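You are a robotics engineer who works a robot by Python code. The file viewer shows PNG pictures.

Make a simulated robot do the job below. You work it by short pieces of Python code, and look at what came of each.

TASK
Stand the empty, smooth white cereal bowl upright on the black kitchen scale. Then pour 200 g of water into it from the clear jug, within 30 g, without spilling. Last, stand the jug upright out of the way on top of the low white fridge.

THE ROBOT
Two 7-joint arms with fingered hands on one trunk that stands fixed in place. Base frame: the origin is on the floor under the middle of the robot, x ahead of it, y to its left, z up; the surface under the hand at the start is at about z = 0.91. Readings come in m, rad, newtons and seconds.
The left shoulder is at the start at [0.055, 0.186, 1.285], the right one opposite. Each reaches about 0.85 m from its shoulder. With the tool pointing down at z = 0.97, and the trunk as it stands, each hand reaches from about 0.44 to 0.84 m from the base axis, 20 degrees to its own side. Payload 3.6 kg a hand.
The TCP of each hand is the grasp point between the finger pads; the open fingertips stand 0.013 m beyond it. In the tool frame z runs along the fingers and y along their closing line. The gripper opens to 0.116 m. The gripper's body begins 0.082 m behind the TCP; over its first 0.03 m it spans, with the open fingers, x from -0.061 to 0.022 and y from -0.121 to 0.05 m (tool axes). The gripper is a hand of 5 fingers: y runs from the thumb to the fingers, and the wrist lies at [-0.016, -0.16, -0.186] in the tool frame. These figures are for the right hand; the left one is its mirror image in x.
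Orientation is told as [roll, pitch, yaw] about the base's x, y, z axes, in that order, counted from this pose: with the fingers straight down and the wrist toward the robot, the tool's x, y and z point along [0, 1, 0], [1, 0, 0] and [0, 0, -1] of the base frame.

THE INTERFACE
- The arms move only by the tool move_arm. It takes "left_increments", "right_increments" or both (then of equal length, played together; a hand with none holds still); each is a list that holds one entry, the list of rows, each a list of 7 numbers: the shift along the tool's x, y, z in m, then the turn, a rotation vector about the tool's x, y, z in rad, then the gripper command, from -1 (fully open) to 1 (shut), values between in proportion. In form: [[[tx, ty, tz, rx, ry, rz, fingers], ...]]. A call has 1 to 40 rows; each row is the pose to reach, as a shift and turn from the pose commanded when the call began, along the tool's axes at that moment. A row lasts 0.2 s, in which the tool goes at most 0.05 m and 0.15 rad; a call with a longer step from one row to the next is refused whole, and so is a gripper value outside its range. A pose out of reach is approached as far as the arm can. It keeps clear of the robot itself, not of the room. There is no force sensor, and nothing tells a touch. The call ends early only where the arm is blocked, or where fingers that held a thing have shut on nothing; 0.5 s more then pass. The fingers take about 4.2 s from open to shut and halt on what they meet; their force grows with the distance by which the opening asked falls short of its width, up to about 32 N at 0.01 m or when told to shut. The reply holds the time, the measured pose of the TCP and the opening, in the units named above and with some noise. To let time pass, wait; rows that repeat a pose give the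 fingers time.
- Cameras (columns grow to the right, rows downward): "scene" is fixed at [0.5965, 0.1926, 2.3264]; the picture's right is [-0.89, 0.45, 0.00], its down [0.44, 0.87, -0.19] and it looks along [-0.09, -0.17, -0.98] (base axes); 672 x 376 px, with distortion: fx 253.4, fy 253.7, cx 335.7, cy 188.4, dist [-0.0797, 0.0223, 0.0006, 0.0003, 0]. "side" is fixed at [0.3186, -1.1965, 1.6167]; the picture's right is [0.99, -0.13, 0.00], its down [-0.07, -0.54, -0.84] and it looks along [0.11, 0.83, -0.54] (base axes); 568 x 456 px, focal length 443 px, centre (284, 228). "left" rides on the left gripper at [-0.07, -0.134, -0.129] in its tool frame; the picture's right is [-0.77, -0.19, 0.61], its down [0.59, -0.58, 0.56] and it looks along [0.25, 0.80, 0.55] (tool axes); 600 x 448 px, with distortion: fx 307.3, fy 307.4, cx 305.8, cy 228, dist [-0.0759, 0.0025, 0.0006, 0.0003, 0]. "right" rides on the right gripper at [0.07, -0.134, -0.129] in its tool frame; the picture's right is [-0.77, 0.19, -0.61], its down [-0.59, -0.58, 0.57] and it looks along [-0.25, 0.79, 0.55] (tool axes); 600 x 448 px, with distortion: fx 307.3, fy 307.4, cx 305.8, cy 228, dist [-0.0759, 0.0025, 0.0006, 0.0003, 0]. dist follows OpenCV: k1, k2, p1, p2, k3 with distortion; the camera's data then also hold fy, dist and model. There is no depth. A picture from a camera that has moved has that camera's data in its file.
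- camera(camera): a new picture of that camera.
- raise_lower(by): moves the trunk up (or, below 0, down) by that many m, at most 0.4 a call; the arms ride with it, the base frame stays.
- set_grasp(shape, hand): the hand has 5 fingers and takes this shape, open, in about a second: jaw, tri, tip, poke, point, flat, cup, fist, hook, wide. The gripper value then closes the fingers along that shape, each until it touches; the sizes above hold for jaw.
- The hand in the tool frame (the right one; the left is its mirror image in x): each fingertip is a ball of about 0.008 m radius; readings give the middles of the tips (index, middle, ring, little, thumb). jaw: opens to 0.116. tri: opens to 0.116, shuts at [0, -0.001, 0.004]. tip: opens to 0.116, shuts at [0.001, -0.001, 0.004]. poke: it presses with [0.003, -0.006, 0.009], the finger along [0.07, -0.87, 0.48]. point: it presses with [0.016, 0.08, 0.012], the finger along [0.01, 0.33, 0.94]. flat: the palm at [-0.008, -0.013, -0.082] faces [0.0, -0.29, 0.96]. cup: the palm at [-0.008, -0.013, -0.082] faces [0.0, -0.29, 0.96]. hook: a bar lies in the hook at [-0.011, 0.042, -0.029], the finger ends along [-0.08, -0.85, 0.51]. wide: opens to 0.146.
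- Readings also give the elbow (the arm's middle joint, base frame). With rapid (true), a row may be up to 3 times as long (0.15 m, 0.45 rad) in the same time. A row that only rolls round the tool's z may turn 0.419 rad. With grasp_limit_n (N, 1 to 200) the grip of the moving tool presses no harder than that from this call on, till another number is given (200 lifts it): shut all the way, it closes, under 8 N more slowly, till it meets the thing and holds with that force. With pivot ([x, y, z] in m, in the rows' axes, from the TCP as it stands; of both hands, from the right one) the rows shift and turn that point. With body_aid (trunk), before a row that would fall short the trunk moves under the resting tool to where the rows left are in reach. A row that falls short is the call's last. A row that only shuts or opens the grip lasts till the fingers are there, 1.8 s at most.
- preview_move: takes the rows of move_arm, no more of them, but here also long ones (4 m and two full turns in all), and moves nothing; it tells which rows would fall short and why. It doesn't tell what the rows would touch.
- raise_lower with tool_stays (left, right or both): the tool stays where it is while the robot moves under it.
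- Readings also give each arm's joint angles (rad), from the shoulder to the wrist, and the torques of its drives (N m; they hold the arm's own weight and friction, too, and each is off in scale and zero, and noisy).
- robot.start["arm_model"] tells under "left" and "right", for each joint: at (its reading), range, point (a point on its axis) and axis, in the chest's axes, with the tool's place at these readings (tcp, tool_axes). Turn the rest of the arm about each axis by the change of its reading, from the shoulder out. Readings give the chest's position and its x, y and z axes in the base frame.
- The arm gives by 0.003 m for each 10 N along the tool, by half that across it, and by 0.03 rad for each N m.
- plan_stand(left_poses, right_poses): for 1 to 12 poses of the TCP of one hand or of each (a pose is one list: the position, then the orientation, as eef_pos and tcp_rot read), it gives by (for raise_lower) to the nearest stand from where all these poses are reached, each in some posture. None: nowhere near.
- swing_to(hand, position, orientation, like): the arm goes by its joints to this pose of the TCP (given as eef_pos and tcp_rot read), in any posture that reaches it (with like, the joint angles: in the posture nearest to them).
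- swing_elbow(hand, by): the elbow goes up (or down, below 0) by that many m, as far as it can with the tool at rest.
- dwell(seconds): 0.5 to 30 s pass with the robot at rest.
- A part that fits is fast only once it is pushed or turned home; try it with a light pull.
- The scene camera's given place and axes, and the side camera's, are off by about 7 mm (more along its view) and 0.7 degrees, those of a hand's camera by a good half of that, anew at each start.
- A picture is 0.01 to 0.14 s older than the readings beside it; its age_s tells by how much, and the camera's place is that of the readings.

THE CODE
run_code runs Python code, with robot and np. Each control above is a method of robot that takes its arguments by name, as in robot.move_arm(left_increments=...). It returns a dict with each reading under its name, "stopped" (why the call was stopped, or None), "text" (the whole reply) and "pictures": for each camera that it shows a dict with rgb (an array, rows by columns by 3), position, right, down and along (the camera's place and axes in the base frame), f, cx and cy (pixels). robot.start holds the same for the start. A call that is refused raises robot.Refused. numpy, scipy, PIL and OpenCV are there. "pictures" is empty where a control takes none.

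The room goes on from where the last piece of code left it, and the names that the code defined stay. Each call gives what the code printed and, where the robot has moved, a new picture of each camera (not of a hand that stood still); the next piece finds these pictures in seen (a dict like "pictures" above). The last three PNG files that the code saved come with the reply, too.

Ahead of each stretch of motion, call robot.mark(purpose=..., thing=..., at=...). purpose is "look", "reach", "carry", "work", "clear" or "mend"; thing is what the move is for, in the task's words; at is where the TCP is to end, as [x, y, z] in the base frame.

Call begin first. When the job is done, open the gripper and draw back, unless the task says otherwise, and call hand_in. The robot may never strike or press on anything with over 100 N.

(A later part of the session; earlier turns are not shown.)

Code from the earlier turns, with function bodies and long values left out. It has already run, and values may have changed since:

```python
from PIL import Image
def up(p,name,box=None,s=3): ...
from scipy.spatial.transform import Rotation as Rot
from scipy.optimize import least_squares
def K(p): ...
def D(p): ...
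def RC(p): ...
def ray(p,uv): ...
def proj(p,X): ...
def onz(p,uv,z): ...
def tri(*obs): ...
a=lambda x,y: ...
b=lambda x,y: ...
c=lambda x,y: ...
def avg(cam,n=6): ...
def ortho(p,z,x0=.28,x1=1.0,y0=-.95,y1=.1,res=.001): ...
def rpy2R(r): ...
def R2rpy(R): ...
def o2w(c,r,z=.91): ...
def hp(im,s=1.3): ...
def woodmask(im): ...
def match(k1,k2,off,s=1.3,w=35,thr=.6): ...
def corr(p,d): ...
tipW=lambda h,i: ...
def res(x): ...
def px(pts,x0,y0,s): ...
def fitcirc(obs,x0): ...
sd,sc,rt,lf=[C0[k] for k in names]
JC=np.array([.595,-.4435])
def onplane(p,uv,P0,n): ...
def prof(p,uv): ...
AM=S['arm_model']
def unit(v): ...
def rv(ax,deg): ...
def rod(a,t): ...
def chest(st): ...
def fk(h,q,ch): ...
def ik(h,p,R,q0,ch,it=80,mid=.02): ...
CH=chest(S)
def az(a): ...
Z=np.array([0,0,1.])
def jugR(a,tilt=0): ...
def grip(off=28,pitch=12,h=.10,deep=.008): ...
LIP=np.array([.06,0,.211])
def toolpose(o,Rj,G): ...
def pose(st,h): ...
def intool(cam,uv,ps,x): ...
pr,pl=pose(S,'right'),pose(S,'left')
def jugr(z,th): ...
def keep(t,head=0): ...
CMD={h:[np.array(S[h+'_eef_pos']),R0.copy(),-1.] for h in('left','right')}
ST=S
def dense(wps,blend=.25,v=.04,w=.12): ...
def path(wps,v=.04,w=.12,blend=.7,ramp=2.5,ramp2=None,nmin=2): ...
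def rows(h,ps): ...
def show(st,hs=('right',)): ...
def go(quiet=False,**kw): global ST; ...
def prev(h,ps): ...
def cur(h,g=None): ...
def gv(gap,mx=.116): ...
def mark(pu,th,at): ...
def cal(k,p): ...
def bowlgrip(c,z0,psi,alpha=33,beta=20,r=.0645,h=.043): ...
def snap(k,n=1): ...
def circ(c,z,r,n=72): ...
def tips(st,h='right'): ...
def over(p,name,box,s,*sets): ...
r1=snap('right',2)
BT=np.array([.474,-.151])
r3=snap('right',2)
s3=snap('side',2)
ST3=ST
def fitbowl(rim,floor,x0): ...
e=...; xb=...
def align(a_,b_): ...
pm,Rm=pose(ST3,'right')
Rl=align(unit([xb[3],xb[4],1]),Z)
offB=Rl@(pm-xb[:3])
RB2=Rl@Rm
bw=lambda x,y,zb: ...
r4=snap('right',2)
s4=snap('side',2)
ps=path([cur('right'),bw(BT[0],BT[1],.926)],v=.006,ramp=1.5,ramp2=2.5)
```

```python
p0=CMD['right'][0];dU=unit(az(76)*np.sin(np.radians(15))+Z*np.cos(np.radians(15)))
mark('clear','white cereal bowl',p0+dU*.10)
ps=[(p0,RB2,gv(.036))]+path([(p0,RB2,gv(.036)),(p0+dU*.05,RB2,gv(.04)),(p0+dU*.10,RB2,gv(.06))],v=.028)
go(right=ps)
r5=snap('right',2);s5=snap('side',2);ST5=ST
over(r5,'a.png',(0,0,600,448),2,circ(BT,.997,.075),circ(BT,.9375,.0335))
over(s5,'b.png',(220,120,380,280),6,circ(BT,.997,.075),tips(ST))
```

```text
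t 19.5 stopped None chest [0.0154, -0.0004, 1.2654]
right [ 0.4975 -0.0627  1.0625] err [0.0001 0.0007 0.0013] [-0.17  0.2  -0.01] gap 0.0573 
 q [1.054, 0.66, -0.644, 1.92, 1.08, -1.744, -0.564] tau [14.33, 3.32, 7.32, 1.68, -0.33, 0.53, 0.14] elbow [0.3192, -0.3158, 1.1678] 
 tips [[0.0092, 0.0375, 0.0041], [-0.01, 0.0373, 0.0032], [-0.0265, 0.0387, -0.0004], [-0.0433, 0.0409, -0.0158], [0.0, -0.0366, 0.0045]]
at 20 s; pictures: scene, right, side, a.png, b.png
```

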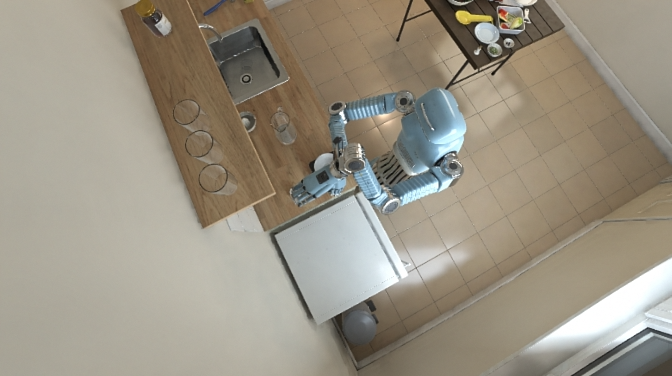

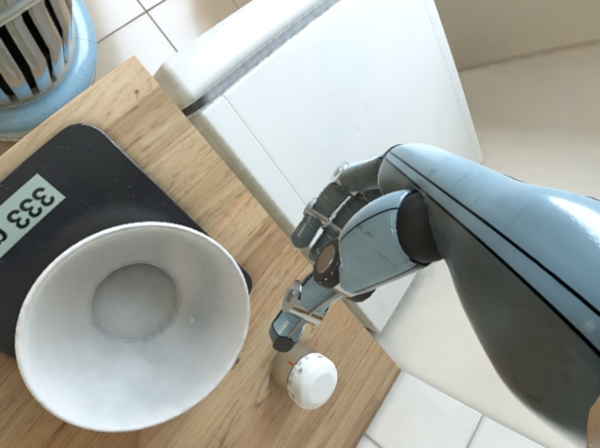

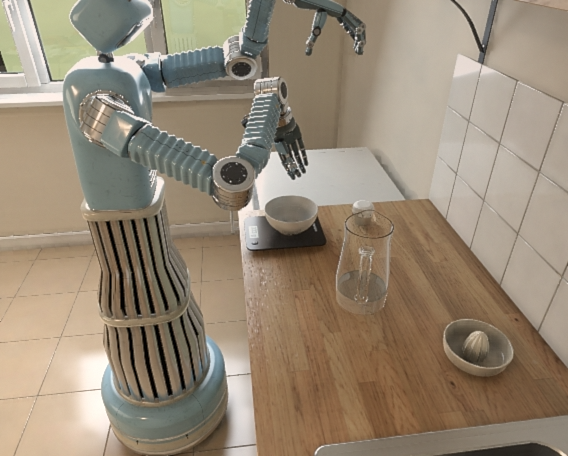

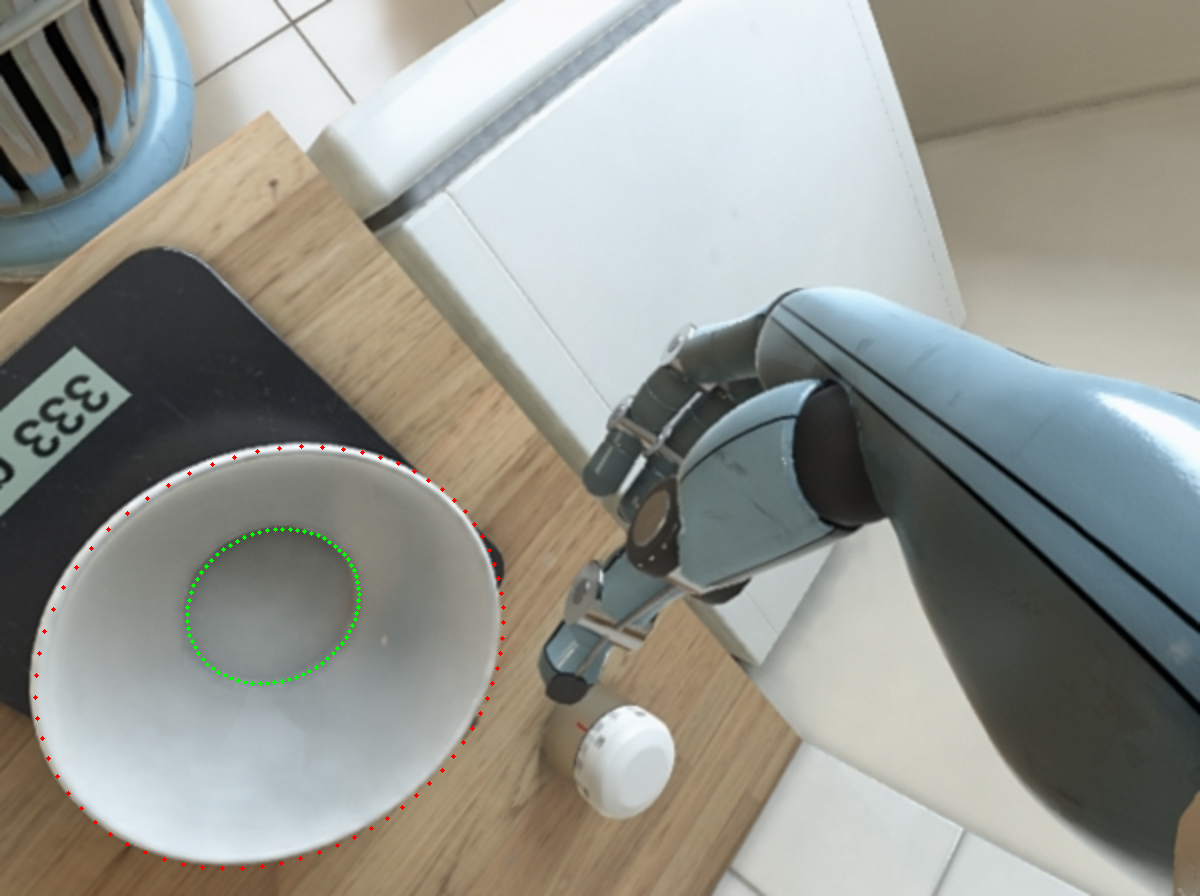

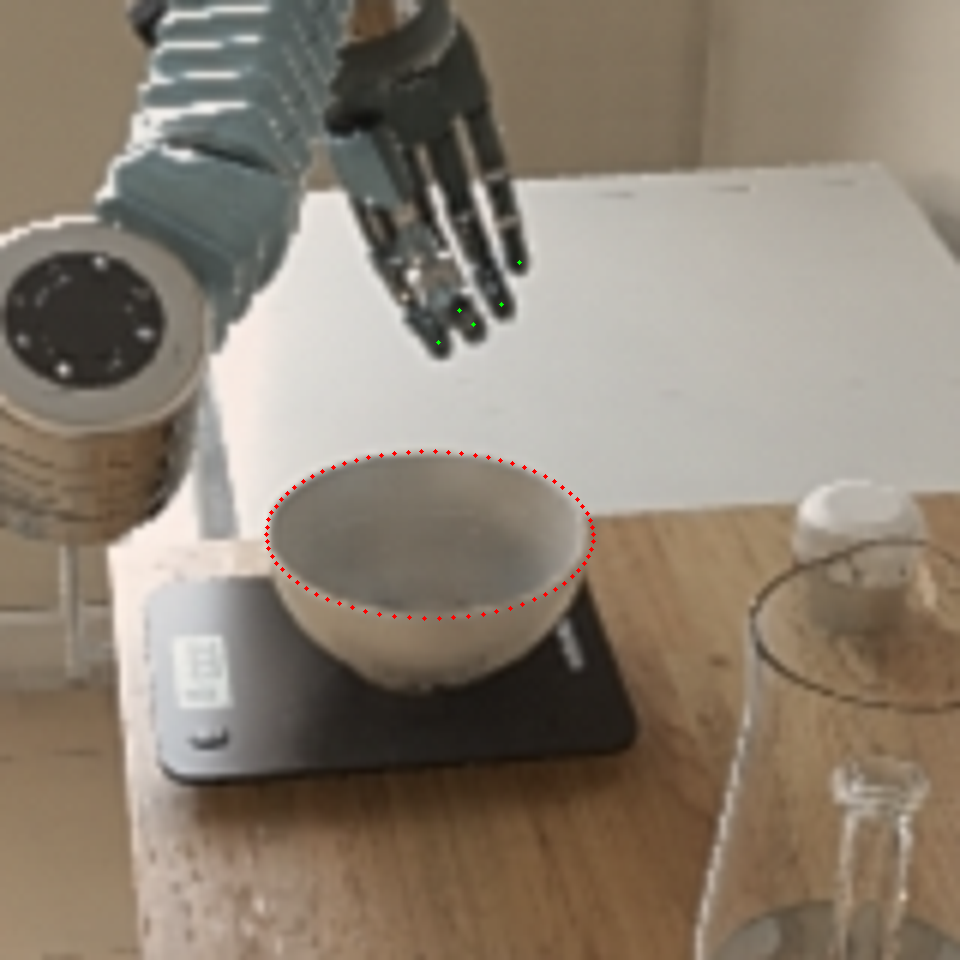

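```python
BT=np.array([.473,-.1515])
print('stitch',tri((r4,px([549,139],0,0,2)),(r5,px([446,188],0,0,2)),(sc,np.array(b(742,601)))))
print('near back',tri((r5,px([762,665],0,0,2)),(lf,np.array([400,298.])),(sc,np.array(b(420,741)))))
def twoside(uvr,uvs,x0):
    p,R=pr
    s=least_squares(lambda x:np.r_[proj(rt,p+R@[x[0],x[1],x[2]])-uvr,proj(sd,p+R@[-x[0],x[1],x[2]])-uvs],x0);return s.x,s.fun
print('thumb MCP',twoside(c(963,707),px([587,753],100,0,5),[.01,-.05,-.05]))
print('thumb IP',twoside(px([353,292],240,325,9),px([553,843],100,0,5),[.01,-.06,-.02]))
print('index PIP, DIP',intool(lf,px([(538,163),(642,260)],130,130,4),pl,-.018))
G=grip(20,12,.108,-.002)
for dz in [0,.08]:
  ch=(CH[0]+[0,0,dz],CH[1])
  for pa in (95,115):
    q=ST['right_joint angles'];print('dz',dz,'pour az',pa)
    seq=[('grasp',np.r_[JC,.91],jugR(72))]
    for t in [40,70,86]:
        Rj=jugR(pa,t);seq.append(('pour%d'%t,np.r_[BT,1.03+(86-t)*.001]-.035*az(pa)-Rj@LIP,Rj))
    seq+=[('over',np.array([.55,-.1,1.04]),jugR(115)),('fridge',np.array([.55,.22,.849]),jugR(115))]
    for n,o,Rj in seq:
        p,R=toolpose(o,Rj,G);q,e,pts=ik('right',p,R,q,ch);print(n,q.round(2),round(e,4),'elb',pts[3].round(2),'wr',pts[5].round(3),'cam',(p+R@[.07,-.134,-.129]).round(3))
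```

```text
stitch (array([0.4047, 0.0722, 0.8472]), [array([0.4, 1.3]), array([0.8, 2.3]), array([ 0.7, -0.1])])
near back (array([0.9158, 0.0377, 0.8498]), [array([-0.3, -0.1]), array([-0.6,  0.2]), array([-0.1, -0.2])])
thumb MCP (array([ 0.0162, -0.0522, -0.0485]), array([ 0.676 , -0.4287, -1.6294,  2.9392]))
thumb IP (array([ 0.0103, -0.0657, -0.0165]), array([ 0.3227, -0.2484, -1.1341,  1.2356]))
index PIP, DIP [[-0.018   0.0574 -0.0516]
 [-0.018   0.0591 -0.0231]]
dz 0 pour az 95
grasp [ 0.07  1.17 -0.25  1.61  0.66  0.06 -0.92] 0.0 elb [ 0.07 -0.48  1.14] wr [ 0.354 -0.458  1.073] cam [ 0.4   -0.461  0.976]
pour40 [-0.19  1.4  -0.18  2.25  0.35 -0.33 -1.17] 0.0 elb [ 0.03 -0.5   1.21] wr [ 0.265 -0.35   1.134] cam [ 0.314 -0.399  1.053]
pour70 [ 0.02  1.5  -0.34  2.41  0.21 -0.78 -1.35] 0.0 elb [ 0.06 -0.5   1.23] wr [ 0.261 -0.302  1.169] cam [ 0.313 -0.384  1.125]
pour86 [ 0.21  1.44 -0.51  2.49  0.15 -1.09 -1.56] 0.0 elb [ 0.09 -0.5   1.22] wr [ 0.257 -0.264  1.175] cam [ 0.31  -0.355  1.157]
over [ 0.47  1.1  -0.39  2.07  1.64 -0.4  -1.81] 0.0 elb [ 0.16 -0.45  1.15] wr [ 0.384 -0.275  1.203] cam [ 0.419 -0.246  1.106]
fridge [ 0.56  0.11 -0.83  1.46  0.31 -0.26 -1.27] 0.0 elb [ 0.21 -0.19  1.  ] wr [0.384 0.045 1.012] cam [0.419 0.074 0.915]
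dz 0 pour az 115
grasp [ 0.07  1.17 -0.25  1.61  0.66  0.06 -0.92] 0.0 elb [ 0.07 -0.48  1.14] wr [ 0.354 -0.458  1.073] cam [ 0.4   -0.461  0.976]
pour40 [ 0.5   1.61 -0.94  1.91  0.13  0.25 -0.87] 0.0 elb [ 0.11 -0.5   1.27] wr [ 0.345 -0.41   1.134] cam [ 0.408 -0.439  1.053]
pour70 [ 0.73  1.71 -1.15  2.13  0.   -0.16 -1.11] 0.0 elb [ 0.11 -0.5   1.31] wr [ 0.325 -0.366  1.169] cam [ 0.402 -0.425  1.125]
pour86 [ 0.79  1.71 -1.19  2.25  0.   -0.43 -1.35] 0.0 elb [ 0.11 -0.49  1.31] wr [ 0.309 -0.331  1.175] cam [ 0.39  -0.399  1.157]
over [ 0.97  1.44 -1.13  2.1   1.01  0.11 -0.98] 0.0 elb [ 0.19 -0.47  1.27] wr [ 0.384 -0.275  1.203] cam [ 0.419 -0.246  1.106]
fridge [ 0.58  0.13 -0.86  1.46  0.24 -0.26 -1.17] 0.0 elb [ 0.22 -0.19  1.01] wr [0.384 0.045 1.012] cam [0.419 0.074 0.915]
dz 0.08 pour az 95
grasp [ 0.12  1.02 -0.35  1.4   0.47  0.21 -0.86] 0.0 elb [ 0.08 -0.45  1.18] wr [ 0.354 -0.458  1.073] cam [ 0.4   -0.461  0.976]
pour40 [-0.14  1.22 -0.36  2.09  0.14 -0.24 -1.18] 0.0 elb [ 0.02 -0.48  1.23] wr [ 0.265 -0.35   1.134] cam [ 0.314 -0.399  1.053]
pour70 [ 0.01  1.31 -0.52  2.27 -0.05 -0.71 -1.35] 0.0 elb [ 0.06 -0.49  1.25] wr [ 0.261 -0.302  1.169] cam [ 0.313 -0.384  1.125]
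pour86 [ 0.15  1.29 -0.68  2.34 -0.13 -1.   -1.51] 0.0 elb [ 0.08 -0.49  1.24] wr [ 0.257 -0.264  1.175] cam [ 0.31  -0.355  1.157]
over [ 0.82  1.32 -1.15  1.99  1.02  0.2  -1.16] 0.0 elb [ 0.19 -0.47  1.3 ] wr [ 0.384 -0.275  1.203] cam [ 0.419 -0.246  1.106]
fridge [ 0.56  0.07 -0.91  1.17  0.56  0.01 -1.52] 0.0 elb [ 0.21 -0.17  1.08] wr [0.384 0.045 1.012] cam [0.419 0.074 0.915]
dz 0.08 pour az 115
grasp [ 0.12  1.02 -0.35  1.4   0.47  0.21 -0.86] 0.0 elb [ 0.08 -0.45  1.18] wr [ 0.354 -0.458  1.073] cam [ 0.4   -0.461  0.976]
pour40 [ 0.36  1.4  -0.87  1.75  0.01  0.28 -0.94] 0.0 elb [ 0.11 -0.49  1.29] wr [ 0.345 -0.41   1.134] cam [ 0.408 -0.439  1.053]
pour70 [ 0.42  1.5  -0.93  1.99 -0.18 -0.16 -1.13] 0.0 elb [ 0.11 -0.5   1.32] wr [ 0.325 -0.366  1.169] cam [ 0.402 -0.425  1.125]
pour86 [ 0.5   1.51 -1.05  2.12 -0.24 -0.44 -1.3 ] 0.0 elb [ 0.12 -0.49  1.32] wr [ 0.309 -0.331  1.175] cam [ 0.39  -0.399  1.157]
over [ 0.7   1.28 -0.99  1.99  0.61  0.13 -0.8 ] 0.0 elb [ 0.18 -0.47  1.28] wr [ 0.384 -0.275  1.203] cam [ 0.419 -0.246  1.106]
fridge [ 0.56  0.07 -0.91  1.17  0.18  0.01 -1.15] 0.0 elb [ 0.21 -0.17  1.08] wr [0.384 0.045 1.012] cam [0.419 0.074 0.915]
at 20 s; pictures: none, as the robot has not moved
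```

```python
def grip(off,pitch,roll,h,deep):
    y=az(-off);x=-Z;z=np.cross(x,y);R=np.c_[x,y,z]@rv([0,1,0],pitch)@rv(Z,-roll)
    return z*deep+Z*h,R
G=grip(20,6,5,.108,-.001)
pJ,RJ=toolpose(np.r_[JC+[-.0005,-.0005],.909],jugR(72),G)
def chain(pts,r,n=4): return [np.r_[np.array(p)*(1-s)+np.array(q)*s,r] for p,q in zip(pts[:-1],pts[1:]) for s in np.linspace(0,1,n)]
def handpts(e=0):
    H=[]
    for x in(.01,-.01,-.03): H+=chain([(x,.015,-.09),(x,.064+.6*e,-.054-.5*e),(x,.068+e,-.02-.5*e),(x,.066+e,.005-.5*e)],.011)
    H+=chain([(-.05,.003,-.088),(-.05,.035+.6*e,-.05-.5*e),(-.044,.066+e,-.02-.6*e)],.009)
    H+=chain([(0,-.038,-.097),(0,-.052-.5*e,-.047)],.019)+chain([(0,-.052-.5*e,-.047),(0,-.066-e,-.016),(0,-.067-e,.004)],.011)
    for x in(.005,-.02,-.044): H+=chain([(x,.005,-.095),(x*.8,-.07,-.115)],.018)
    H+=chain([(-.016,-.085,-.124),(-.016,-.12,-.153)],.04)+[np.array([-.016,-.16,-.186,.06])]
    H+=chain([(0,-.12,-.15),(.074,-.142,-.135)],.014)+[np.array([.074,-.142,-.135,.024])]
    return np.array(H)
def dcyl(X,c,z0,z1,r):
    dr=np.linalg.norm(X[:,:2]-c,axis=1)-r;dz=np.maximum(z0-X[:,2],X[:,2]-z1)
    return np.where((dr>0)&(dz>0),np.hypot(dr,dz),np.maximum(dr,dz))
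def dbox(X,lo,hi): d=np.maximum(np.array(lo)-X,X-np.array(hi));return np.linalg.norm(np.maximum(d,0),axis=1)+np.minimum(d.max(1),0)
bz=np.linspace(0,.07,30);br=np.interp(bz,[0,.016,.026,.036,.046,.056,.07],[.036,.052,.059,.0645,.0693,.0727,.075])-.002
def dbowl(X): return np.hypot(np.linalg.norm(X[:,:2]-BT,axis=1)[:,None]-br,X[:,2:3]-.927-bz).min(1)-.002
OBS={'bowl':dbowl,'counter':lambda X:dbox(X,[.328,-2,0],[.95,0,.909]),'scale':lambda X:dbox(X,[.343,-.236,.9],[.562,-.066,.929]),'timer':lambda X:dcyl(X,np.array([.69,-.108]),.9,.985,.034),'fridge':lambda X:dbox(X,[.34,.037,0],[.915,.587,.849])}
def clear(ps,H,obs=OBS):
    out={}
    for k,f in obs.items():
        d=[(f(p+H[:,:3]@R.T)-H[:,3]).min() for p,R,_ in ps];out[k]=(round(float(min(d)),3),int(np.argmin(d)))
    return out
preJ=pJ-RJ[:,2]*.085
ps=path([cur('right',-1),(np.array([.475,-.29,1.09]),Rot.from_matrix([RJ,RB2]).mean([.8,.2]).as_matrix(),-1),(pJ-RJ[:,2]*.135+Z*.01,RJ,-1),(preJ,RJ,-1)],blend=1.0,v=.035)
print(len(ps),clear(ps,handpts(.015),{**OBS,'jug':lambda X:dcyl(X,JC,.9,1.12,.06)}))
prev('right',ps+[(pJ,RJ,-1)])
q=ST['right_joint angles']
for p,R,_ in ps[::2]:
    q,e,pts=ik('right',p,R,q,CH,it=15,mid=0);print(q.round(2),pts[3].round(2),pts[5].round(2))
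```

```text
14 {'bowl': (0.018, 3), 'counter': (0.046, 13), 'scale': (0.083, 2), 'timer': (0.129, 3), 'fridge': (0.158, 0), 'jug': (0.044, 13)}
every row is in reach
right fingertips at the last pose, as now bent (base frame): [[0.617, -0.416, 1.004], [0.62, -0.416, 1.023], [0.62, -0.413, 1.04], [0.611, -0.401, 1.058], [0.574, -0.475, 1.02]]
[ 1.04  0.67 -0.64  1.94  1.07 -1.73 -0.57] [ 0.31 -0.32  1.17] [ 0.43 -0.09  1.3 ]
[ 0.89  0.84 -0.57  2.17  0.96 -1.63 -0.57] [ 0.28 -0.38  1.16] [ 0.38 -0.14  1.28]
[ 0.65  1.04 -0.45  2.37  0.8  -1.43 -0.6 ] [ 0.21 -0.44  1.15] [ 0.33 -0.19  1.26]
[ 0.27  1.22 -0.25  2.47  0.59 -1.1  -0.6 ] [ 0.11 -0.48  1.16] [ 0.28 -0.25  1.23]
[-0.17  1.21 -0.01  2.42  0.31 -0.69 -0.61] [ 0.02 -0.48  1.15] [ 0.25 -0.31  1.17]
[-0.3   1.05  0.04  2.2   0.13 -0.32 -0.67] [-0.02 -0.46  1.12] [ 0.25 -0.36  1.11]
[-0.21  1.03 -0.01  1.98  0.12 -0.14 -0.68] [ 0.   -0.46  1.11] [ 0.28 -0.4   1.08]
at 20 s; pictures: scene, side
```

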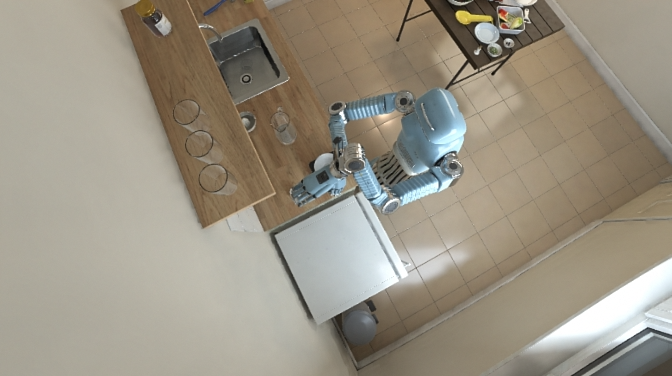

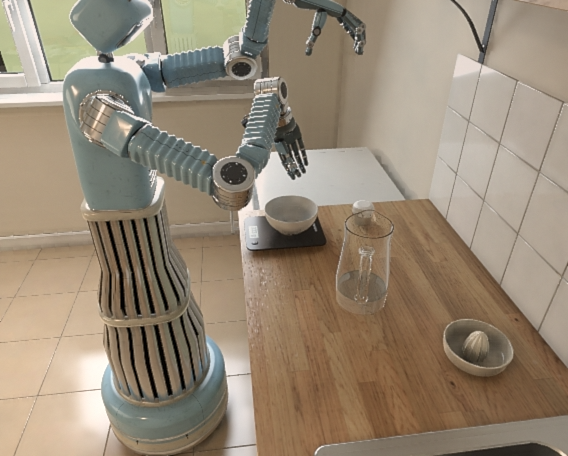

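```python
ps=path([cur('right'),(np.array([.485,-.285,1.095]),Rot.from_matrix([RJ,RB2]).mean([.75,.25]).as_matrix(),-1),(pJ-RJ[:,2]*.125+Z*.012,RJ,-1),(preJ,RJ,-1)],blend=1.0,v=.035)
cl=clear(ps,handpts(0),{**OBS,'jug':lambda X:dcyl(X,JC,.9,1.12,.06)});print(cl)
assert min(v[0] for v in cl.values())>.02
mark('reach','clear jug',pJ)
go(right=ps)
ST=robot.set_grasp(shape='wide',hand='right');show(ST)
def jugpts(o,Rj):
    th=np.linspace(-np.pi,np.pi,48);rim=np.c_[jugr(.211,th)*np.cos(th),jugr(.211,th)*np.sin(th),0*th+.211]
    body=np.vstack([circ([0,0],z,r,36) for z,r in [(0,.054),(.063,.06)]])
    hd=np.array([[-.052,0,.178],[-.067,0,.183],[-.085,0,.178],[-.099,0,.165],[-.105,0,.149],[-.1045,0,.128],[-.0956,0,.102],[-.083,0,.073],[-.064,0,.061]])
    return [o+X@Rj.T for X in(rim,body,hd)]
r6=snap('right',2);s6=snap('side',2);ST6=ST
over(r6,'a.png',(0,0,600,448),2,*jugpts(np.r_[JC,.909],jugR(72)),tips(ST))
over(s6,'b.png',(220,180,420,340),6,*jugpts(np.r_[JC,.909],jugR(72)),tips(ST))
```

```text
{'bowl': (0.021, 2), 'counter': (0.046, 13), 'scale': (0.085, 1), 'timer': (0.127, 3), 'fridge': (0.165, 0), 'jug': (0.032, 13)}
t 22.8 stopped None chest [0.0144, -0.0004, 1.2649]
right [ 0.5249 -0.393   1.0261] err [-0.0022 -0.0017  0.0002] [0.14 0.01 0.01] gap 0.1161 
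 q [-0.213, 1.018, -0.002, 1.967, 0.236, -0.136, -0.799] tau [5.17, 10.08, 7.39, 4.48, -0.03, 1.1, 0.29] elbow [0.0012, -0.4563, 1.1015] 
 tips [[0.0087, 0.0649, 0.0043], [-0.0105, 0.0661, 0.0054], [-0.0275, 0.0658, -0.0004], [-0.044, 0.0661, -0.0194], [-0.0002, -0.0658, 0.0044]]
t 23.7 stopped None chest [0.0144, -0.0004, 1.2649]
right [ 0.5249 -0.3928  1.0261] err [-0.0022 -0.0015  0.0002] [0.05 0.08 0.01] gap 0.1415 
 q [-0.213, 1.018, -0.002, 1.967, 0.236, -0.138, -0.799] tau [4.78, 9.83, 7.7, 4.2, -0.05, 1.24, 0.27] elbow [0.0012, -0.4563, 1.1015] 
 tips [[0.0093, 0.0804, -0.0051], [-0.0095, 0.0801, -0.0044], [-0.0287, 0.0815, -0.0092], [-0.0441, 0.0744, -0.028], [-0.0005, -0.0792, -0.0026]]
at 24 s; pictures: scene, right, side, a.png, b.png
```

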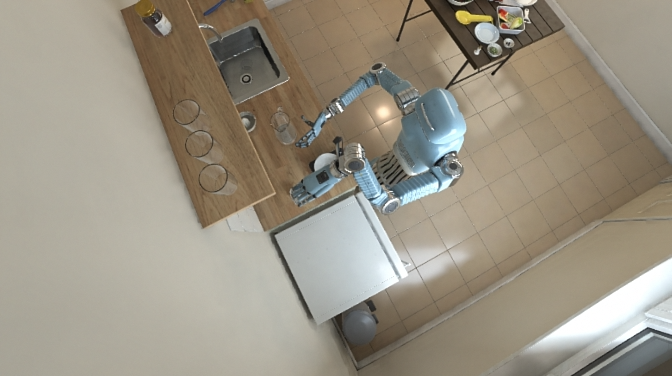

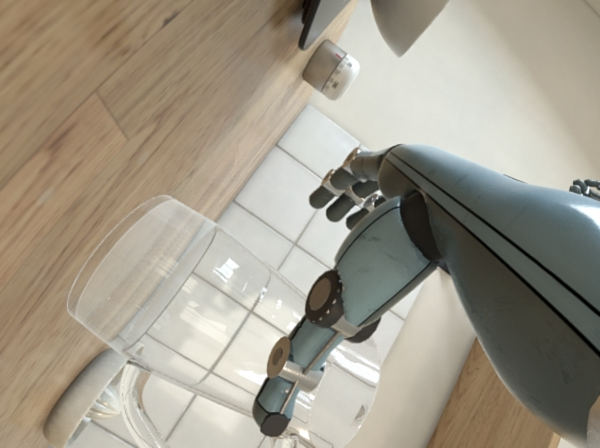

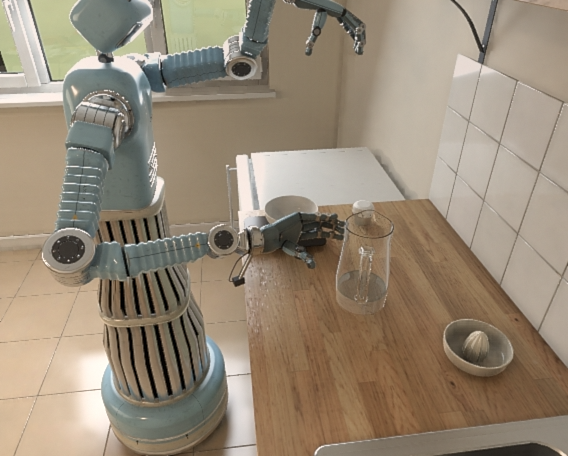

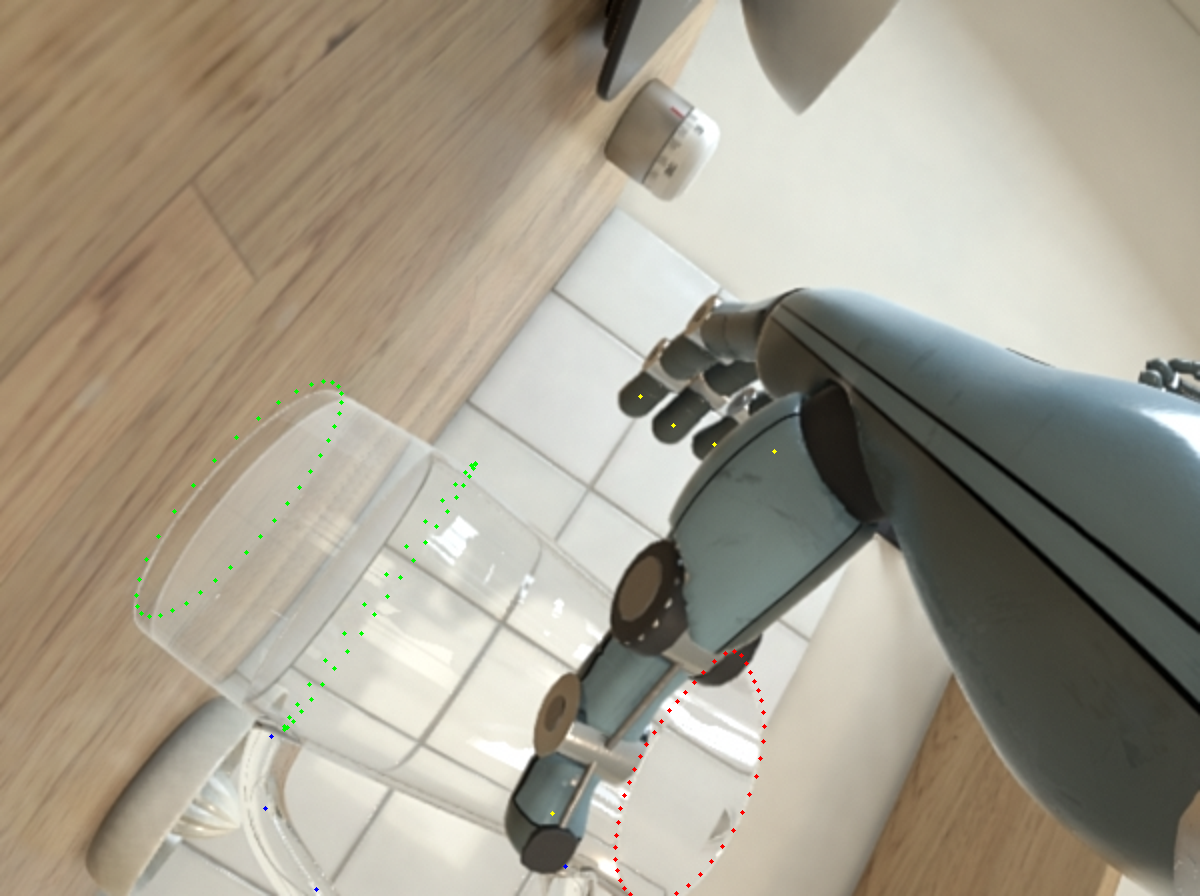

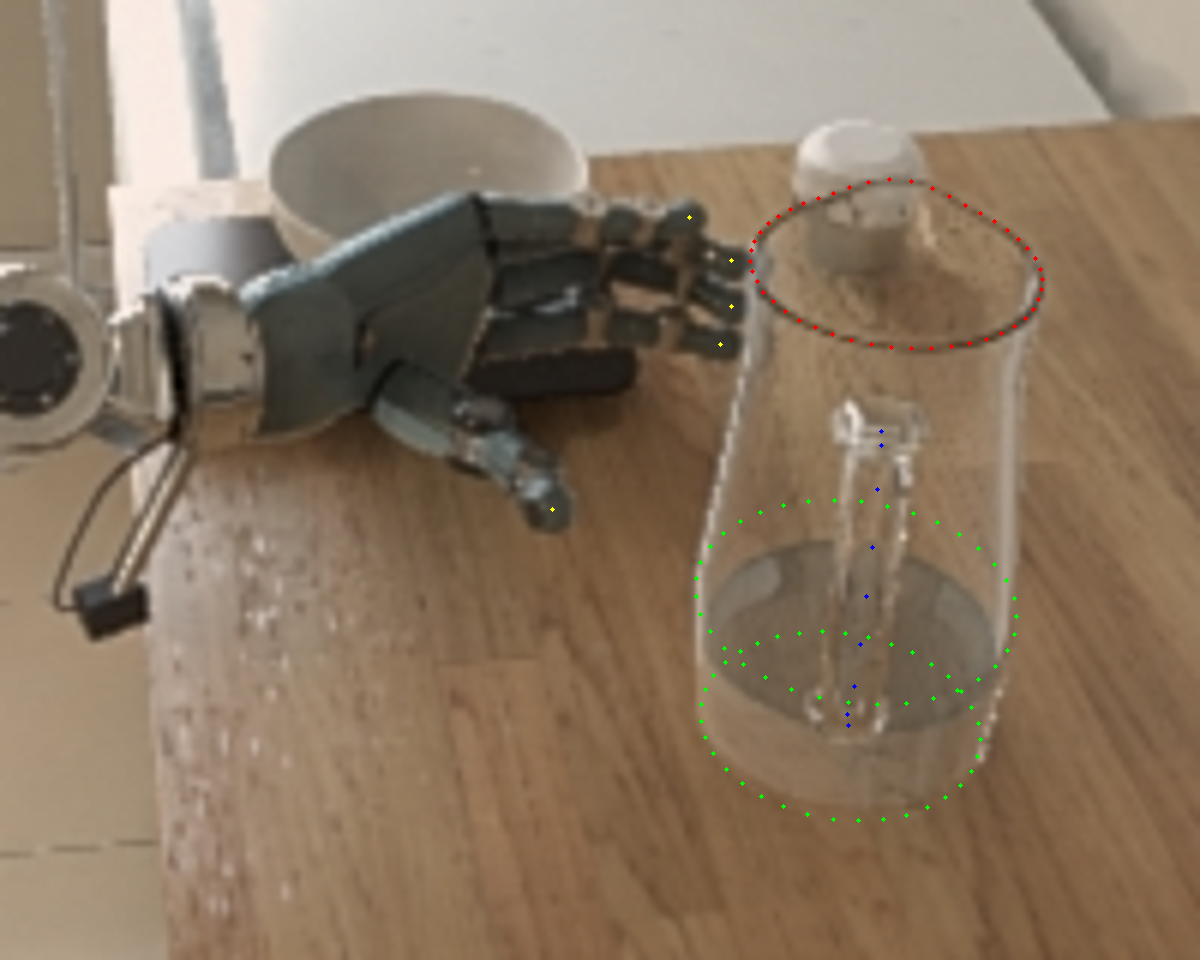

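```python
from scipy.optimize import minimize
CH=chest(ST)
camL=(pl[1].T@(lf['position']-pl[0]),RC(lf)@pl[1])
def camat(p,R,cm=camL,base=lf):
    q=dict(base);q['position']=p+R@cm[0];q['right'],q['down'],q['along']=cm[1]@R.T;return q
DISP=np.array([.366,-.153,.929]);ql=np.array(ST['left_joint angles']);lo,hi=np.array(AM['left']['range']).T
HL=handpts();HL[:,0]*=-1
def pin(cm,X): c_=RC(cm)@(X-cm['position']);return c_[:2]/max(c_[2],.05)*307*.96+[306,228]
def cost(q):
    p,R,pts,_=fk('left',q,CH);cm=camat(p,R);u=pin(cm,DISP);v=pin(cm,np.array([.49,-.22,1.08]))
    X=p+HL[:,:3]@R.T
    pen=max(0,u[0]-520)+max(0,u[1]-385)+max(0,420-u[0])+max(0,v[0]-565)+2000*max(0,1.315-(X[:,2]-HL[:,3]).min())
    return np.sum(((q-ql)*[2,2,1.5,1.5,1,1,1])**2)+(pen/20)**2+1.5*np.linalg.norm(cm['position']-DISP)
s_=minimize(cost,np.clip(ql,lo+.1,hi-.1),bounds=list(zip(lo+.08,hi-.08)))
pL,RL,pts,_=fk('left',s_.x,CH);RL=Rot.from_matrix(RL).as_matrix();cm=camat(pL,RL)
print(s_.x,s_.x-ql,pL,R2rpy(RL),'cam',cm['position'],np.linalg.norm(cm['position']-DISP),proj(cm,DISP),proj(cm,np.r_[BT,1]),'elbow',pts[3],'wrist',pts[5])
psL=path([cur('left'),(pL,RL,-1)]);print(len(psL));prev('left',psL)
```

```text
[ 1.709   0.2582 -0.3181  1.3445  1.0487 -1.9271  0.4841] [ 0.025  -0.0538 -0.0341  0.0115  0.6137  0.0819 -0.1529] [ 0.4929 -0.1246  1.3472] [-0.0917  0.2076 -0.7201] cam [ 0.3732 -0.0971  1.5076] 0.5812872497021057 [515.8371 383.0201] [437.5306 348.758 ] elbow [0.362  0.144  1.3313] wrist [ 0.4255 -0.0213  1.5602]
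9
every row is in reach
left fingertips at the last pose, as now bent (base frame): [[0.535, -0.172, 1.33], [0.547, -0.158, 1.328], [0.56, -0.145, 1.331], [0.574, -0.134, 1.349], [0.443, -0.08, 1.357]]
at 24 s; pictures: scene, side
```

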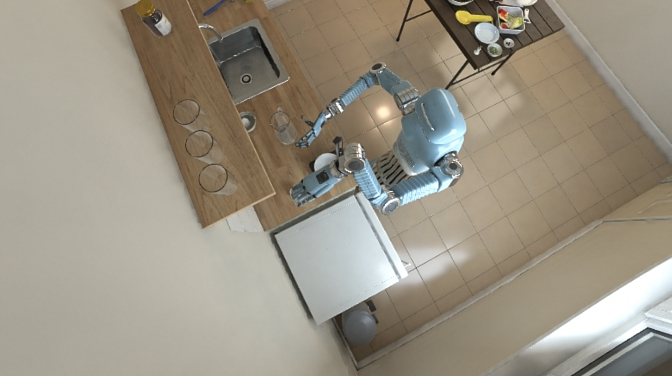

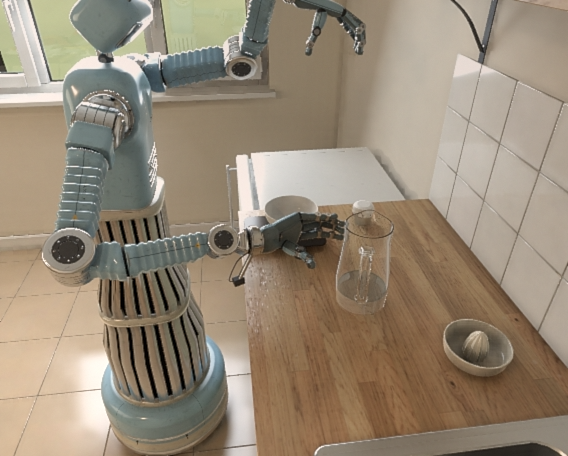

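```python
mark('look','black kitchen scale',pL)
go(left=psL)
def disp(p): return ortho(p,.929,.335,.405,-.215,-.09,.0002)
l7=snap('left',3)
Image.fromarray(disp(l7)).save('a.png')
over(l7,'b.png',(340,230,600,448),4,circ(BT,.997,.075),DISP)
```

```text
t 25.9 stopped None chest [0.0158, -0.0011, 1.2642]
left [ 0.4929 -0.1253  1.3478] err [ 0.     -0.0007  0.0006] [-0.04 -0.02  0.12] gap 0.116 
 q [1.768, 0.396, -0.517, 1.349, 1.257, -1.784, 0.555] tau [17.88, 4.73, 4.89, 0.76, -0.56, 0.68, -0.05] elbow [0.3611, 0.1783, 1.3569] 
 tips [[-0.0087, 0.0665, 0.0058], [0.01, 0.0659, 0.0049], [0.0284, 0.0665, 0.0001], [0.0434, 0.0657, -0.0205], [0.0003, -0.0667, 0.0043]]
at 26 s; pictures: scene, right, left, side, a.png, b.png
```

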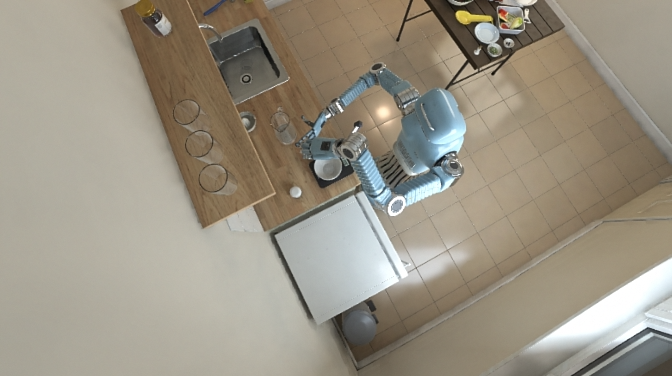

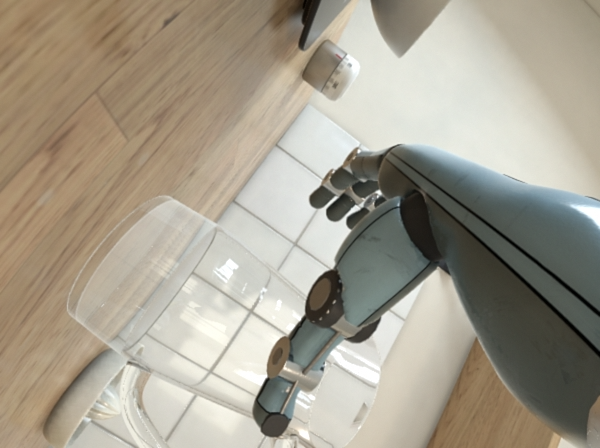

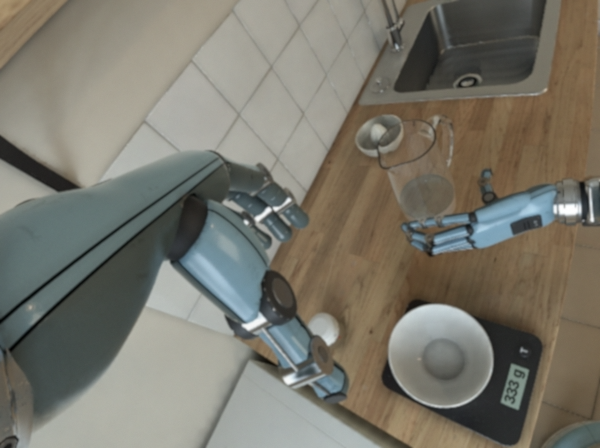

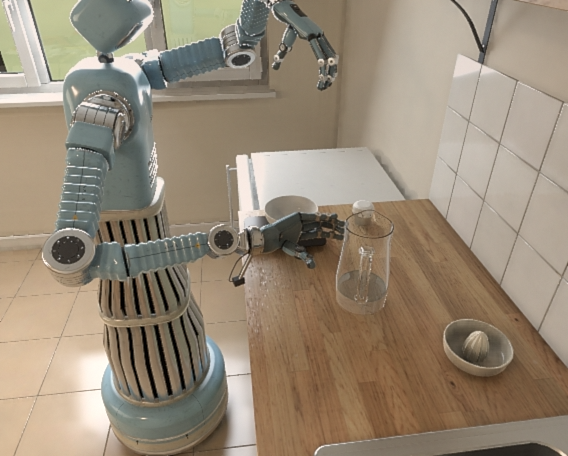

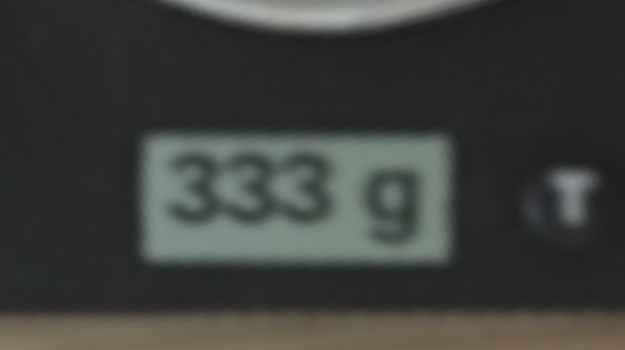

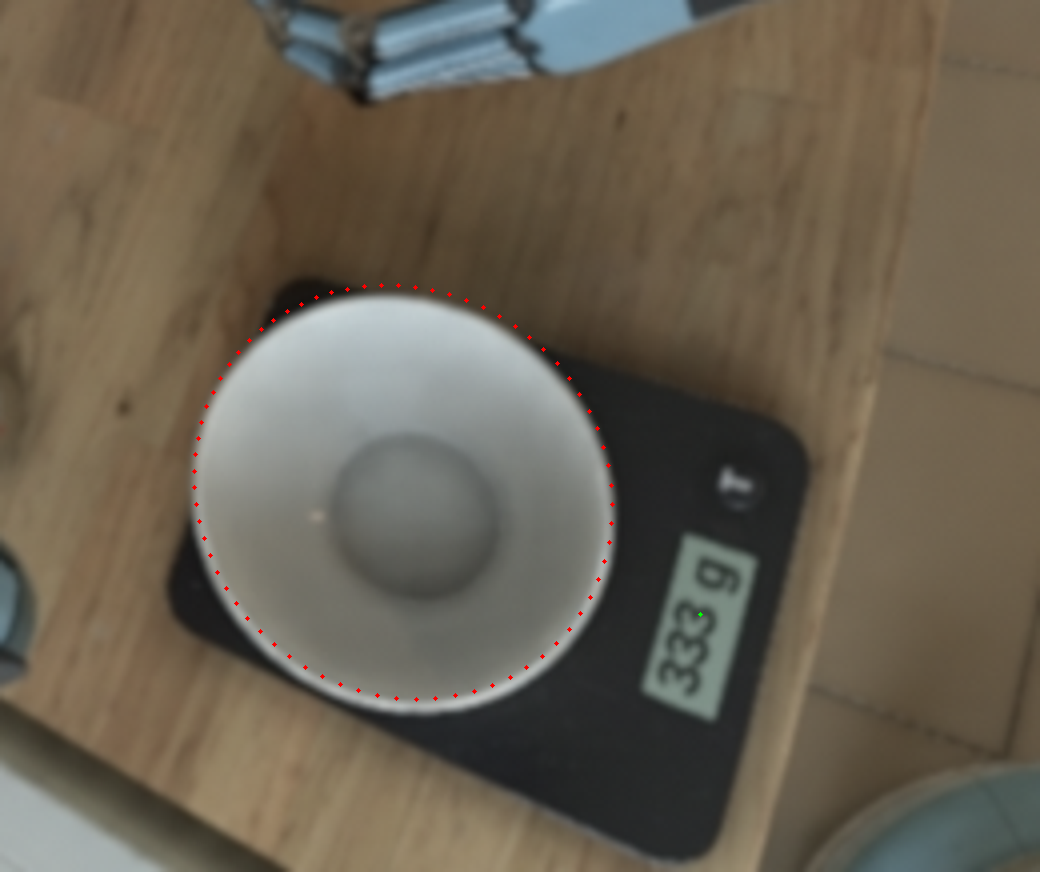

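```python
mark('reach','clear jug',pJ)
pJ2=pJ+[.0005,0,0]
ps=path([cur('right'),(pJ2,RJ,-1)],v=.02,ramp2=3.5)+[(pJ2,RJ,1.)]*2
go(right=ps)
def jugviews(o,Rj,boxs=(220,180,420,340),boxl=(340,90,600,300),n=2):
    r,s,l=snap('right',n),snap('side',n),snap('left',n)
    over(r,'a.png',(0,0,600,448),2,*jugpts(o,Rj),tips(ST))
    over(s,'b.png',boxs,6,*jugpts(o,Rj),tips(ST))
    over(l,'c.png',boxl,4,*jugpts(o,Rj),tips(ST))
    return r,s,l
r8,s8,l8=jugviews(np.r_[JC,.909],jugR(72));ST8=ST
```

```text
t 30.2 stopped None chest [0.0157, -0.0012, 1.2644]
right [ 0.5939 -0.4441  1.0164] err [-0.0003 -0.0007 -0.0006] [0.14 0.01 0.07] gap 0.1127 
 q [0.059, 1.133, -0.213, 1.613, 0.3, 0.047, -0.737] tau [7.17, 12.56, 8.71, 2.82, 0.1, 0.67, 0.2] elbow [0.0702, -0.4714, 1.1257] 
 tips [[0.0086, 0.0597, 0.0054], [-0.0099, 0.056, 0.0053], [-0.0269, 0.0541, 0.0003], [-0.0436, 0.0573, -0.015], [0.0003, -0.065, 0.0038]]
at 30 s; pictures: scene, right, side, a.png, b.png, c.png
```

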